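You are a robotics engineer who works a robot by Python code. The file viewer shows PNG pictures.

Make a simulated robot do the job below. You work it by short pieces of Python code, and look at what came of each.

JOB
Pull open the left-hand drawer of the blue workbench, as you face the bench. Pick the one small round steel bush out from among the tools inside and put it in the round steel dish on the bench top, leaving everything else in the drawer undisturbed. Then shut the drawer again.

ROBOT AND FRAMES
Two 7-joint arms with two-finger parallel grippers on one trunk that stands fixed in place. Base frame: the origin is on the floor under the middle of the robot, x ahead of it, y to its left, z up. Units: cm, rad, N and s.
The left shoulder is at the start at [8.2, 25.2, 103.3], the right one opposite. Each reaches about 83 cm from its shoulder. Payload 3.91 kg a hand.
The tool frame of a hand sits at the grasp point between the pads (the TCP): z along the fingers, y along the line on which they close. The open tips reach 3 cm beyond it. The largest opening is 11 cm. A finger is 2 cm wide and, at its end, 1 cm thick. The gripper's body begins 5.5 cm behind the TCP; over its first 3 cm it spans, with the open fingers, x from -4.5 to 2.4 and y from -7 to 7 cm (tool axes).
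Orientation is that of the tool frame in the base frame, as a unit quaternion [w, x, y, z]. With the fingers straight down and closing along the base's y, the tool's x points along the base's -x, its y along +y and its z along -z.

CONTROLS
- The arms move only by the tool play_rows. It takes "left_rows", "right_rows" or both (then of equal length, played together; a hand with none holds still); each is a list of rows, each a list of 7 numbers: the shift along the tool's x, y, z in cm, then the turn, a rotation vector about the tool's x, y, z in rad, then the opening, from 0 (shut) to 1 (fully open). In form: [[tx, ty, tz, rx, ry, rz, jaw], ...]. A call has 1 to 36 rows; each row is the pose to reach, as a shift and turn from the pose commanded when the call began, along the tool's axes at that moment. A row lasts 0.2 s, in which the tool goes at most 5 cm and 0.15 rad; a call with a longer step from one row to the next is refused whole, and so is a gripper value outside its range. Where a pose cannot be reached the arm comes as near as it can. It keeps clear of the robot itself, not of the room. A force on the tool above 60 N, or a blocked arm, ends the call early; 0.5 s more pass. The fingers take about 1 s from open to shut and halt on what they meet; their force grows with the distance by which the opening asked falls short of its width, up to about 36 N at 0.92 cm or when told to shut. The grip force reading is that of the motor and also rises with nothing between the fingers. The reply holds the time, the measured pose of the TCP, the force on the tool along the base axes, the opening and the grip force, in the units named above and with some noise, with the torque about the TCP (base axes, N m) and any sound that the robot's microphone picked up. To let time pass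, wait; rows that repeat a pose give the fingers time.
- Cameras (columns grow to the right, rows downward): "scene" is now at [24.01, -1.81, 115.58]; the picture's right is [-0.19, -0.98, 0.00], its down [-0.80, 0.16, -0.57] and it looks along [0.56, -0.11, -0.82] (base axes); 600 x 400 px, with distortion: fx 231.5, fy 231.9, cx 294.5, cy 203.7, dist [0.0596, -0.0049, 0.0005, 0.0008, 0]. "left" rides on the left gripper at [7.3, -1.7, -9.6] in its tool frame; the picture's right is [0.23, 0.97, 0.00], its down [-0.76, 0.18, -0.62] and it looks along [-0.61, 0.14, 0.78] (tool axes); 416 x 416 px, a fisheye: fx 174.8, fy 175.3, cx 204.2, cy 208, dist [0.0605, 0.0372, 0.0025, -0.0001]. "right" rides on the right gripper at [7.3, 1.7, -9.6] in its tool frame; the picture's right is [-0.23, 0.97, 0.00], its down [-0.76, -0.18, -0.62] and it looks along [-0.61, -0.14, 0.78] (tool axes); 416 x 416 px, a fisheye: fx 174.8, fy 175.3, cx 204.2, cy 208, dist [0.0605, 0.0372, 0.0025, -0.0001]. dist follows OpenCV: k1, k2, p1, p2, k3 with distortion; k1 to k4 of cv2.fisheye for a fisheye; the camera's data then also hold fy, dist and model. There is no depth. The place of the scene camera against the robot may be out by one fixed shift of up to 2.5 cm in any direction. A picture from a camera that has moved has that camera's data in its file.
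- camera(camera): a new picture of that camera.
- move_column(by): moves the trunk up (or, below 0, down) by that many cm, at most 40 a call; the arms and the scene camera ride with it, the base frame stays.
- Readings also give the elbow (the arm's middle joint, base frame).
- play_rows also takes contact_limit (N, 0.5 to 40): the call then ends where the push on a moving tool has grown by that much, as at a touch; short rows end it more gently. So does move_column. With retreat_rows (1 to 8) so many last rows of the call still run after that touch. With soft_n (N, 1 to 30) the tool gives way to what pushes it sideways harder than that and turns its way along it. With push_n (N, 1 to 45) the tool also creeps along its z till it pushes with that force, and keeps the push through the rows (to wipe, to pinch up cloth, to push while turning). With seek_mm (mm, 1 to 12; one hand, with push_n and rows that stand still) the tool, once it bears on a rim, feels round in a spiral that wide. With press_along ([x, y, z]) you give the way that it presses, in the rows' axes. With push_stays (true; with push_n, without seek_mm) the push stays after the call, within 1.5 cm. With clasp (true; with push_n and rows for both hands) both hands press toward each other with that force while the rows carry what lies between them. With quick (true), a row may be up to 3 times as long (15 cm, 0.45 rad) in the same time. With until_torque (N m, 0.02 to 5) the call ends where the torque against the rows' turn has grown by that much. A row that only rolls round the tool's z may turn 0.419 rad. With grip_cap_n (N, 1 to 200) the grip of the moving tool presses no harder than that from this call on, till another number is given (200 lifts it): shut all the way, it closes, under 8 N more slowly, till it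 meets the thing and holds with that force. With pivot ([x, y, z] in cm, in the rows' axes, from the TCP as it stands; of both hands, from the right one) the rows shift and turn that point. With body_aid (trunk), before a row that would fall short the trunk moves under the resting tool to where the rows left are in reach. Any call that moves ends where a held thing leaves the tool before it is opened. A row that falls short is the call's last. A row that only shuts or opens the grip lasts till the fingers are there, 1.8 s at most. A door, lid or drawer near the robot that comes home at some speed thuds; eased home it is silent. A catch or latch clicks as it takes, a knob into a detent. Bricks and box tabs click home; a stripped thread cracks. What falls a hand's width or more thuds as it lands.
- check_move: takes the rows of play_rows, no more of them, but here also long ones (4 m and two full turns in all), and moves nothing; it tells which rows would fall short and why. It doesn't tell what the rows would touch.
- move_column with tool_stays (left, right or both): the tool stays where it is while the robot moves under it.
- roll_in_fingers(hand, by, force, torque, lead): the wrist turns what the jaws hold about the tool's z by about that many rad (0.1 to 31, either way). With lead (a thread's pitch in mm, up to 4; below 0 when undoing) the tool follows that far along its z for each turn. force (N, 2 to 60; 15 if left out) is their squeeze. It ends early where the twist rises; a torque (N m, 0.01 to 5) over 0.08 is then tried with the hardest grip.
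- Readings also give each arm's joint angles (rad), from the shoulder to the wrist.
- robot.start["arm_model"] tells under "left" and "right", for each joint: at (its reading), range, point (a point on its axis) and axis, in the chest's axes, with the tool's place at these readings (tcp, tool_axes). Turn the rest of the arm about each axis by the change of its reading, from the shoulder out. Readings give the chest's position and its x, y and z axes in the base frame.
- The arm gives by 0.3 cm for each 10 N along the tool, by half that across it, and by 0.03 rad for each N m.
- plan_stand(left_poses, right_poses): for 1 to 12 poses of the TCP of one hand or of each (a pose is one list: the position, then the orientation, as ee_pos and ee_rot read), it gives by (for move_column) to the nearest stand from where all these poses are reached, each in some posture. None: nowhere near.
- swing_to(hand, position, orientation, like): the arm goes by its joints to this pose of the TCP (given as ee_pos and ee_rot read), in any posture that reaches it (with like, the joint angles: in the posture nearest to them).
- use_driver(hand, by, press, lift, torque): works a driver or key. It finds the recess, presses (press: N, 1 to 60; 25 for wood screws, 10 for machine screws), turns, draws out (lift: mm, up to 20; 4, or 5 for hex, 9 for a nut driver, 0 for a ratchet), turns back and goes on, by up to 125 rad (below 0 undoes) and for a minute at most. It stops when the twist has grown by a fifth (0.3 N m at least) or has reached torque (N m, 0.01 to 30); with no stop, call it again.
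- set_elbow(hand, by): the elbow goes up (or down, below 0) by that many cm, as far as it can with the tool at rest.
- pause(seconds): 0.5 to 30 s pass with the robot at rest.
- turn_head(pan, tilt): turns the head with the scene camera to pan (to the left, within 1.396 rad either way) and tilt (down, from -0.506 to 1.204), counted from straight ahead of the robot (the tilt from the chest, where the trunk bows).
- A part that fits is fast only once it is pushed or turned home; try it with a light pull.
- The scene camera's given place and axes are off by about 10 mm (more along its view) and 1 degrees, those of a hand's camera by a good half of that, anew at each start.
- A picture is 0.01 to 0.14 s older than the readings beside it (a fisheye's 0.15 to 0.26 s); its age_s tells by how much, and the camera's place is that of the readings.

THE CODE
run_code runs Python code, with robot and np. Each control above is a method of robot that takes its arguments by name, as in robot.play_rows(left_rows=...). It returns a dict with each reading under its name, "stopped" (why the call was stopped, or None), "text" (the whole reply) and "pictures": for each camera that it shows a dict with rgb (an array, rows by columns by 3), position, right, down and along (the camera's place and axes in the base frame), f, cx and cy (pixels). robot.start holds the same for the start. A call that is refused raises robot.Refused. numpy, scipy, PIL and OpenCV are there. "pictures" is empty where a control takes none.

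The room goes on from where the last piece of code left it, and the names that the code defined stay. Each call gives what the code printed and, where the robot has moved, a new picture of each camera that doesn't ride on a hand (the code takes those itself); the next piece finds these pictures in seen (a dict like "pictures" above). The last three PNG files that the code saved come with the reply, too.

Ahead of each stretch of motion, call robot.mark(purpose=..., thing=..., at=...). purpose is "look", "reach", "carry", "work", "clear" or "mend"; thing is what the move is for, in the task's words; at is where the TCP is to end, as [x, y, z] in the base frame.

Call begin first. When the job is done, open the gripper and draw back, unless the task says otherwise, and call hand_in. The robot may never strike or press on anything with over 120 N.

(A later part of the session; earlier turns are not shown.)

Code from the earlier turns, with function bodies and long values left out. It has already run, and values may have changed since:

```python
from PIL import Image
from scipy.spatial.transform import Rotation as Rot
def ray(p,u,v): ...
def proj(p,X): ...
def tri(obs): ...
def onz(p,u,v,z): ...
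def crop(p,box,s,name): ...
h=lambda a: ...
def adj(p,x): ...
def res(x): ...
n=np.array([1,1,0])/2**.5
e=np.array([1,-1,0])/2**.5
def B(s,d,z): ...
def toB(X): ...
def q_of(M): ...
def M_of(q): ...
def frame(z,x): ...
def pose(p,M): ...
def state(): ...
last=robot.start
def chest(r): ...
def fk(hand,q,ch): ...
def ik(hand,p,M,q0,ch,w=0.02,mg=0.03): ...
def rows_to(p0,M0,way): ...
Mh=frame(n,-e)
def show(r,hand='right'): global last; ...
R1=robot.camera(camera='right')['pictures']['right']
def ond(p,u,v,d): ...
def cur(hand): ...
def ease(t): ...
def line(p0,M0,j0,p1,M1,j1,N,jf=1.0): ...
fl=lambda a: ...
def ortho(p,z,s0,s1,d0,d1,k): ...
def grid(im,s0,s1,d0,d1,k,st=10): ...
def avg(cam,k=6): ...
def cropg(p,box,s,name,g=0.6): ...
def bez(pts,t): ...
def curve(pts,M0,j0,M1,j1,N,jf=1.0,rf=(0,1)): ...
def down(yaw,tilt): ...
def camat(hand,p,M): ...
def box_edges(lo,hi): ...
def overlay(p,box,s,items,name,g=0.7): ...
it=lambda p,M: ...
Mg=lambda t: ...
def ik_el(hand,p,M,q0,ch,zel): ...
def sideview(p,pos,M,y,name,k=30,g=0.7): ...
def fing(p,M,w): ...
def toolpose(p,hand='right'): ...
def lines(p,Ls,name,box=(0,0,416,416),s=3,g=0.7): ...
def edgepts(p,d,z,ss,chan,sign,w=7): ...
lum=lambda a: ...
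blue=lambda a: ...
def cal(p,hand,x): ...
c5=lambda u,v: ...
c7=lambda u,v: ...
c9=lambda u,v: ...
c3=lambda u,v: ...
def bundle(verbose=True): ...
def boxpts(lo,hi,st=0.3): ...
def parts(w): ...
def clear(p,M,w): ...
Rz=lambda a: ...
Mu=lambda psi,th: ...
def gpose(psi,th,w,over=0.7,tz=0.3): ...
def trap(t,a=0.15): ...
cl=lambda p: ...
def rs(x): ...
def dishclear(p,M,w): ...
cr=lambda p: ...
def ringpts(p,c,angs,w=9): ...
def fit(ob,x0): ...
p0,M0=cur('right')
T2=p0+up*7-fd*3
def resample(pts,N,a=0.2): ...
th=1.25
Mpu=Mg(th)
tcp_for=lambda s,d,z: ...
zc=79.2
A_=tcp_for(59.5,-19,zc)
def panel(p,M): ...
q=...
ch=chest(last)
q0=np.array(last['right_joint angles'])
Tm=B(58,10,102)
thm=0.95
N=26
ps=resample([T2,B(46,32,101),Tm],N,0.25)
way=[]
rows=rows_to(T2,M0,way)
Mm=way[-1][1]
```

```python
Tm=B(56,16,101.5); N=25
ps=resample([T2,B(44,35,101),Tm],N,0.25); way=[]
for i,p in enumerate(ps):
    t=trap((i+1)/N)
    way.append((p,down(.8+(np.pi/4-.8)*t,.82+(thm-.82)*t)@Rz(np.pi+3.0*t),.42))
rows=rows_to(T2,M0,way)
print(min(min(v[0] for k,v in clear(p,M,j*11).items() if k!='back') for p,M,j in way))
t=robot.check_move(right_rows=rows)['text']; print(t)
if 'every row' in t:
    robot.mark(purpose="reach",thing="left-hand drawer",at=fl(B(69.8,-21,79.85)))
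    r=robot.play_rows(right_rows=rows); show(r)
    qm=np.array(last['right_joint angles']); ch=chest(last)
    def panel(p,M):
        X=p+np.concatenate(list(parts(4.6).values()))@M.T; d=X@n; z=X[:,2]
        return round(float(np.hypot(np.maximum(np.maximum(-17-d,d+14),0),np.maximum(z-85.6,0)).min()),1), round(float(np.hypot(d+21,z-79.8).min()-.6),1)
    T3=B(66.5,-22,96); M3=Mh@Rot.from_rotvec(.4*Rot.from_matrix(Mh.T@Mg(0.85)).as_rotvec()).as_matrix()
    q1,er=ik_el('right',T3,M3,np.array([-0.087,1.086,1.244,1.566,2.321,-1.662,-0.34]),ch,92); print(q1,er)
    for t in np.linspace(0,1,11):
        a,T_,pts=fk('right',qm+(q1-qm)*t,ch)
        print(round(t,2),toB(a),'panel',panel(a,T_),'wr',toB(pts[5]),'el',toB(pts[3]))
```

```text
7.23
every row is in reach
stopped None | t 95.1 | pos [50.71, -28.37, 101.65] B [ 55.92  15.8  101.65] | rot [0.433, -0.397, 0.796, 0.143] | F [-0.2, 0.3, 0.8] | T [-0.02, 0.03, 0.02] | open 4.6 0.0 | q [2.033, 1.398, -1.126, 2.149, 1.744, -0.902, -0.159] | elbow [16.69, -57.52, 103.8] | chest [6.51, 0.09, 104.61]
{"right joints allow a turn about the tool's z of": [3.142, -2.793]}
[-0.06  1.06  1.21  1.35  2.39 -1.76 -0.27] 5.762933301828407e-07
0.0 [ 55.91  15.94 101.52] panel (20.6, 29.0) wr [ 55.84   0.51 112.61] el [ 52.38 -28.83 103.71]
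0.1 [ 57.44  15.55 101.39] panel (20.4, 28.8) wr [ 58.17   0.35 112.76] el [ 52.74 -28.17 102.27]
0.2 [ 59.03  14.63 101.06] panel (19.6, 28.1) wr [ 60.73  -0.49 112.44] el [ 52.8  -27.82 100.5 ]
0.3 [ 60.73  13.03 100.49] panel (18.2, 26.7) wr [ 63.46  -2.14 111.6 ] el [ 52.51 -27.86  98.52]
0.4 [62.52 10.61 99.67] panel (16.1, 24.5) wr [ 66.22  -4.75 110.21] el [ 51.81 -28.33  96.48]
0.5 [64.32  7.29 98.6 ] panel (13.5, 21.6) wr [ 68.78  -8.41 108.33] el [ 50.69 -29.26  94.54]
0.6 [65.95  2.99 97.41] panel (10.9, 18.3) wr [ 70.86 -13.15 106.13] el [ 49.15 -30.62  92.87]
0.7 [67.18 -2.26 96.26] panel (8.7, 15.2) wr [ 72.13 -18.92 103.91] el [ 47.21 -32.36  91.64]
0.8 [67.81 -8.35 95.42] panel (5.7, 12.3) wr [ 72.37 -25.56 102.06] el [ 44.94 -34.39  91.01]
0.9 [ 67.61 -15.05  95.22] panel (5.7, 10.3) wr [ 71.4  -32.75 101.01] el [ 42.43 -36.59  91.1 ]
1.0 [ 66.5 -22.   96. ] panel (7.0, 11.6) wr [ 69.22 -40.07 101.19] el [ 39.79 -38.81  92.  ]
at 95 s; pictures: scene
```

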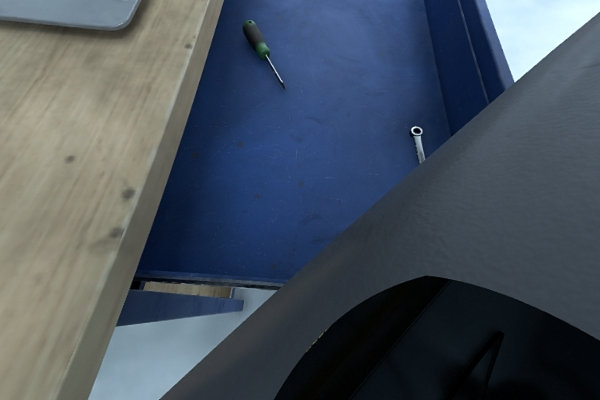

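```python
r=robot.swing_to(hand='right',position=fl(T3),orientation=fl(q_of(M3)),like=fl(q1)); show(r)
A_=B(69.8,-20.6,79.85)
way=curve([T3,B(68,-28,91),B(69.8,-29,79.5),B(69.8,-26,79.85),A_],M3,.42,Mh,.42,15,rf=(0,.65))
print([panel(p,M) for p,M,j in way])
rows=rows_to(T3,M3,way)
t=robot.check_move(right_rows=rows+rows_to(T3,M3,[(B(69.8,d,79.8),Mh,.42) for d in [-10,10,32.5]]))['text']; print(t)
if r['stopped'] is None and 'every row' in t and min(panel(p,M)[1] for p,M,j in way)>1:
    r=robot.play_rows(right_rows=rows); show(r)
    R21=avg('right',4); cropg(R21,(0,0,416,416),2,'a.png',.8)
```

```text
stopped None | t 101.0 | pos [31.56, -62.61, 96.1] B [ 66.59 -21.96  96.1 ] | rot [0.345, 0.021, 0.798, 0.493] | F [0.2, 0.1, -0.5] | T [0.03, -0.02, 0.02] | open 4.6 0.0 | q [-0.401, 1.115, 1.302, 1.358, 2.574, -1.649, -0.403] | elbow [-1.79, -56.25, 95.93] | chest [6.61, -0.11, 104.57]
[(6.9, 11.4), (6.6, 10.6), (6.3, 9.3), (6.3, 7.6), (6.5, 5.8), (7.0, 4.1), (7.1, 2.9), (6.8, 2.3), (6.1, 1.7), (5.1, 1.4), (3.9, 1.5), (2.7, 1.6), (1.6, 1.7), (0.9, 1.7), (0.6, 1.7)]
every row is in reach
stopped None | t 104.3 | pos [34.59, -64.0, 79.86] B [ 69.71 -20.8   79.86] | rot [0.273, 0.269, 0.653, 0.653] | F [-0.3, -0.1, -1.1] | T [0.01, -0.01, -0.05] | open 4.6 0.0 | q [0.194, 0.93, 0.703, 1.03, 2.529, -1.634, -0.133] | elbow [3.2, -53.09, 85.41] | chest [6.42, 0.05, 104.44]
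{"right joints allow a turn about the tool's z of": [3.316, -3.142]}
at 104 s; pictures: scene, a.png
```

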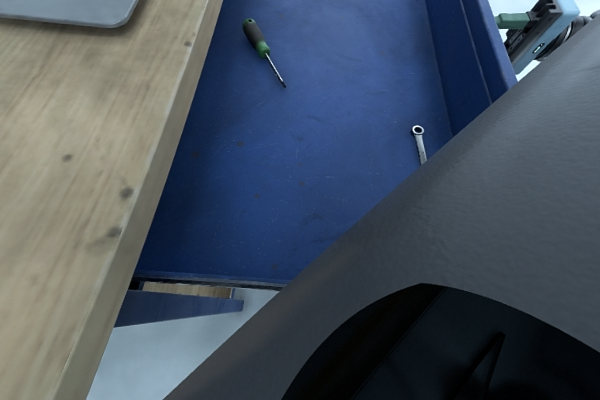

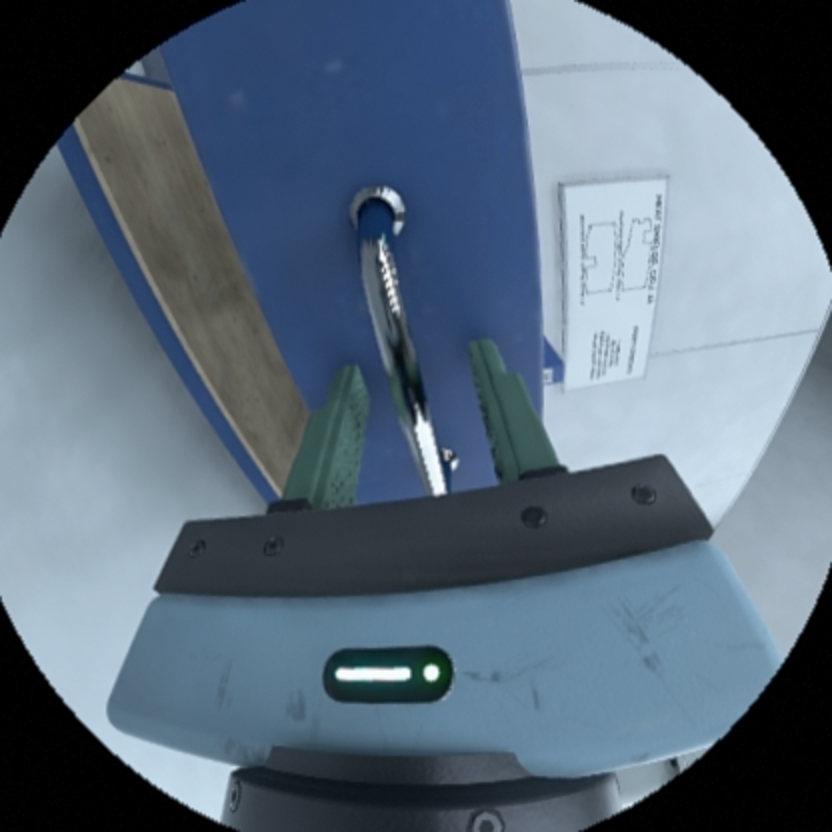

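```python
r=robot.play_rows(right_rows=[[0,0,0,0,0,0,0]],grip_cap_n=200); show(r)
p0,M0=cur('right'); T=B(69.85,28.6,79.75); dstart=p0@n
robot.mark(purpose="work",thing="left-hand drawer",at=fl(B(69.85,30.5,79.75)))
N=32
way=[(p0+(T-p0)*trap(i/N,.3),M0,0) for i in range(1,N+1)]
r=robot.play_rows(right_rows=rows_to(p0,M0,way),soft_n=6); show(r)
if r['stopped'] is None:
    r=robot.play_rows(right_rows=[[0,0,float(z),0,0,0,0] for z in np.arange(.3,3.7,.3)],contact_limit=10); show(r)
print('travel',cur('right')[0]@n-dstart)
R22=avg('right',4); cropg(R22,(0,0,416,416),2,'a.png',1)
```

```text
stopped None | t 105.0 | pos [34.6, -64.0, 79.82] B [ 69.72 -20.79  79.82] | rot [0.271, 0.27, 0.653, 0.654] | F [-0.8, -0.2, -0.1] | T [-0.13, -0.13, -0.01] | open 1.1 36.0 | q [0.194, 0.93, 0.703, 1.03, 2.529, -1.634, -0.129] | elbow [3.2, -53.09, 85.41] | chest [6.42, 0.05, 104.44]
{'left_mean force': [-0.16, -0.25, 0.14], 'right_mean force': [0.28, 0.16, 0.13], "right joints allow a turn about the tool's z of": [3.316, -3.142]}
stopped None | t 111.7 | pos [69.47, -29.11, 79.8] B [69.71 28.54 79.8 ] | rot [0.269, 0.269, 0.654, 0.654] | F [-5.7, -1.2, 2.7] | T [0.01, 0.11, 0.16] | open 1.11 36.0 | q [1.117, 0.489, -0.183, 1.194, 1.986, -0.822, 0.148] | elbow [25.59, -40.25, 79.17] | chest [6.46, 0.07, 104.37]
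{"right joints allow a turn about the tool's z of": [3.316, -3.142]}
stopped stopped in row 9 (right hand): the force on the tool changed by as much as was asked; the commanded pose now lies on the row's line, as far along as the tool got | t 114.1 | pos [71.25, -27.42, 79.95] B [69.77 30.99 79.95] | rot [0.269, 0.269, 0.654, 0.654] | F [-7.8, -1.7, 1.5] | T [0.06, -0.08, -0.13] | open 1.11 35.9 | q [1.166, 0.449, -0.204, 1.138, 1.965, -0.813, 0.134] | elbow [27.15, -38.99, 79.44] | chest [6.48, 0.05, 104.37]
{"right joints allow a turn about the tool's z of": [3.316, -3.142], 'heard': 'click', 'stopped in row 9 (right hand)': "the force on the tool changed by as much as was asked; the commanded pose now lies on the row's line, as far along as the tool got"}
travel 51.78142958629087
at 114 s; pictures: scene, a.png
```

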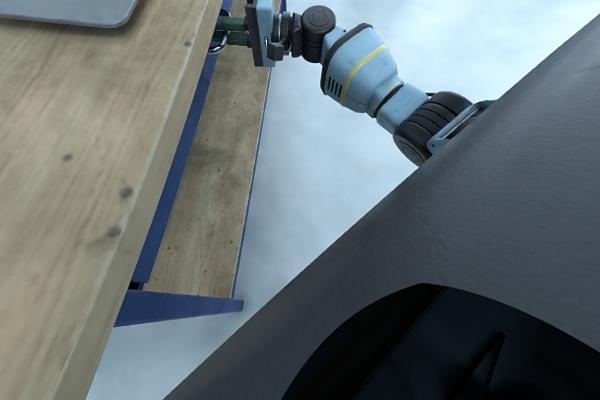

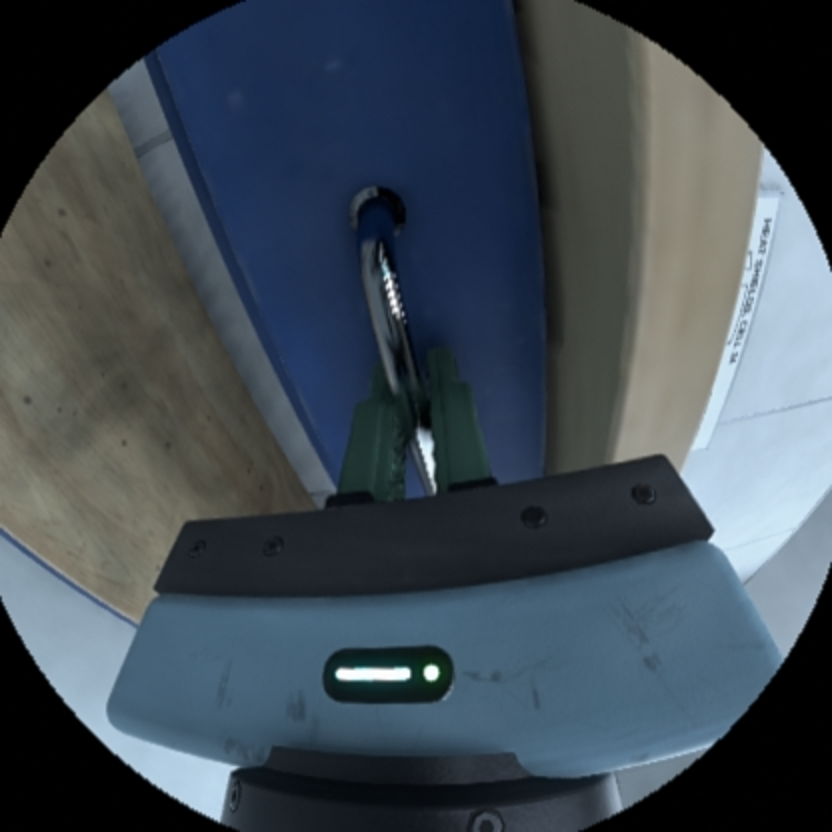

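```python
p0,M0=cur('right'); T=B(69.81,20.6,79.04)
robot.mark(purpose="clear",thing="handle of the left-hand drawer",at=fl(T))
way=[(p0,M0,.35)]+[(p,M,float(.35+.65*np.clip((24-p@n)/3,0,1))) for p,M,j in line(p0,M0,.35,T,Mh,.35,9)]
r=robot.play_rows(right_rows=rows_to(p0,M0,way)); show(r)
R23=avg('right',4)
Image.fromarray(np.hstack([R1['rgb'],R23['rgb']])).resize((1248,624),Image.BICUBIC).save('a.png')
L23=avg('left',10); cropg(L23,(45,150,135,220),10,'b.png',1)
print((proj(cl(L23),[59.8,23.8,92.8])-[45,150]+.5)*10)
```

```text
stopped None | t 117.4 | pos [64.05, -34.84, 78.88] B [69.93 20.65 78.88] | rot [0.273, 0.272, 0.653, 0.652] | F [-0.5, -0.1, -0.1] | T [-0.01, 0.0, 0.0] | open 10.97 0.2 | q [0.922, 0.59, -0.04, 1.335, 2.051, -0.883, 0.143] | elbow [19.72, -43.37, 77.88] | chest [6.55, -0.04, 104.39]
{"right joints allow a turn about the tool's z of": [3.316, -3.142]}
[[464.86 404.52]]
at 117 s; pictures: scene, a.png, b.png
```

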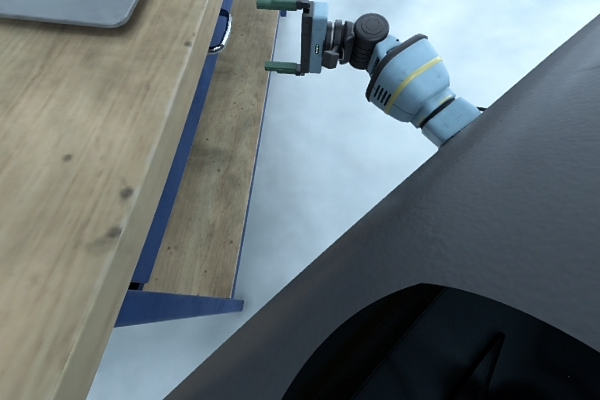

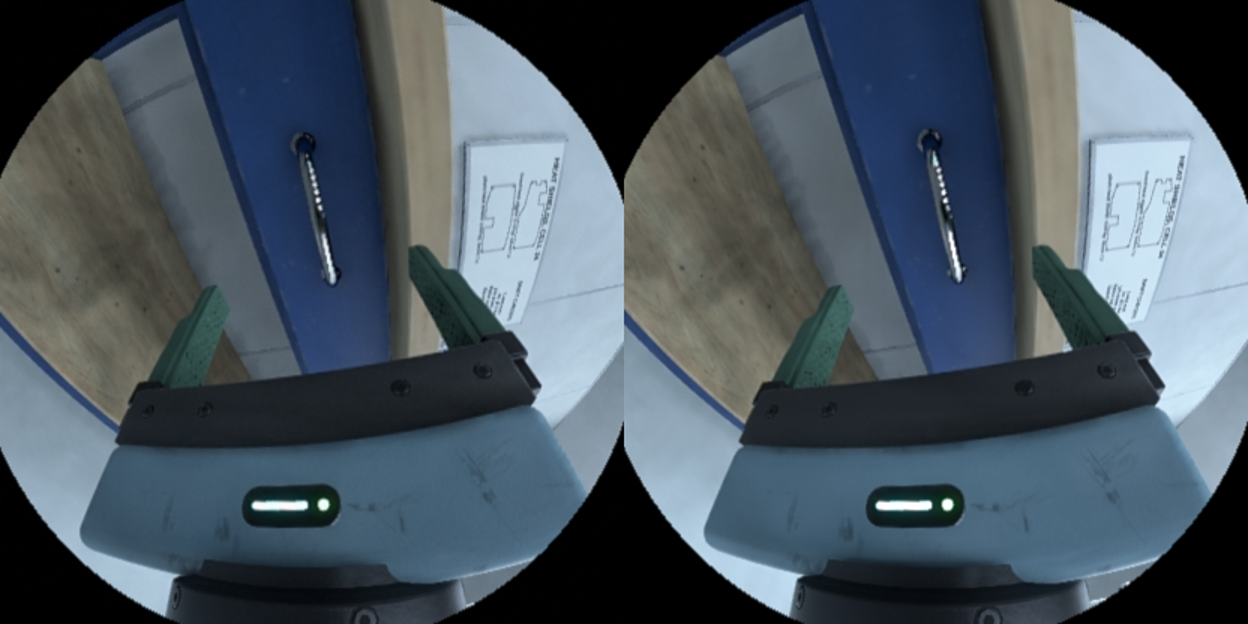

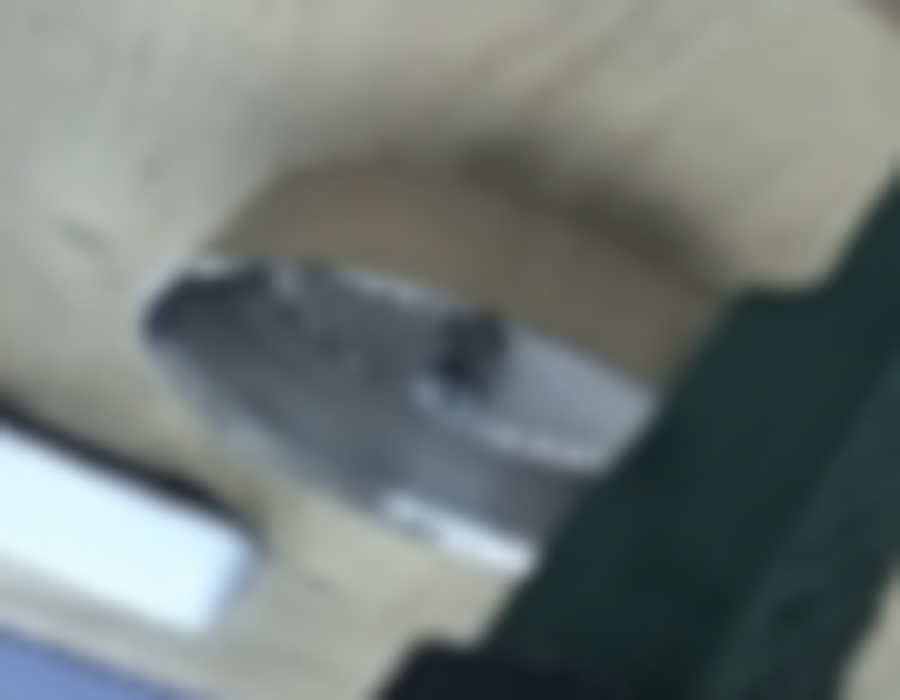

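Request:
hand_in()

```text
Handed in.
```

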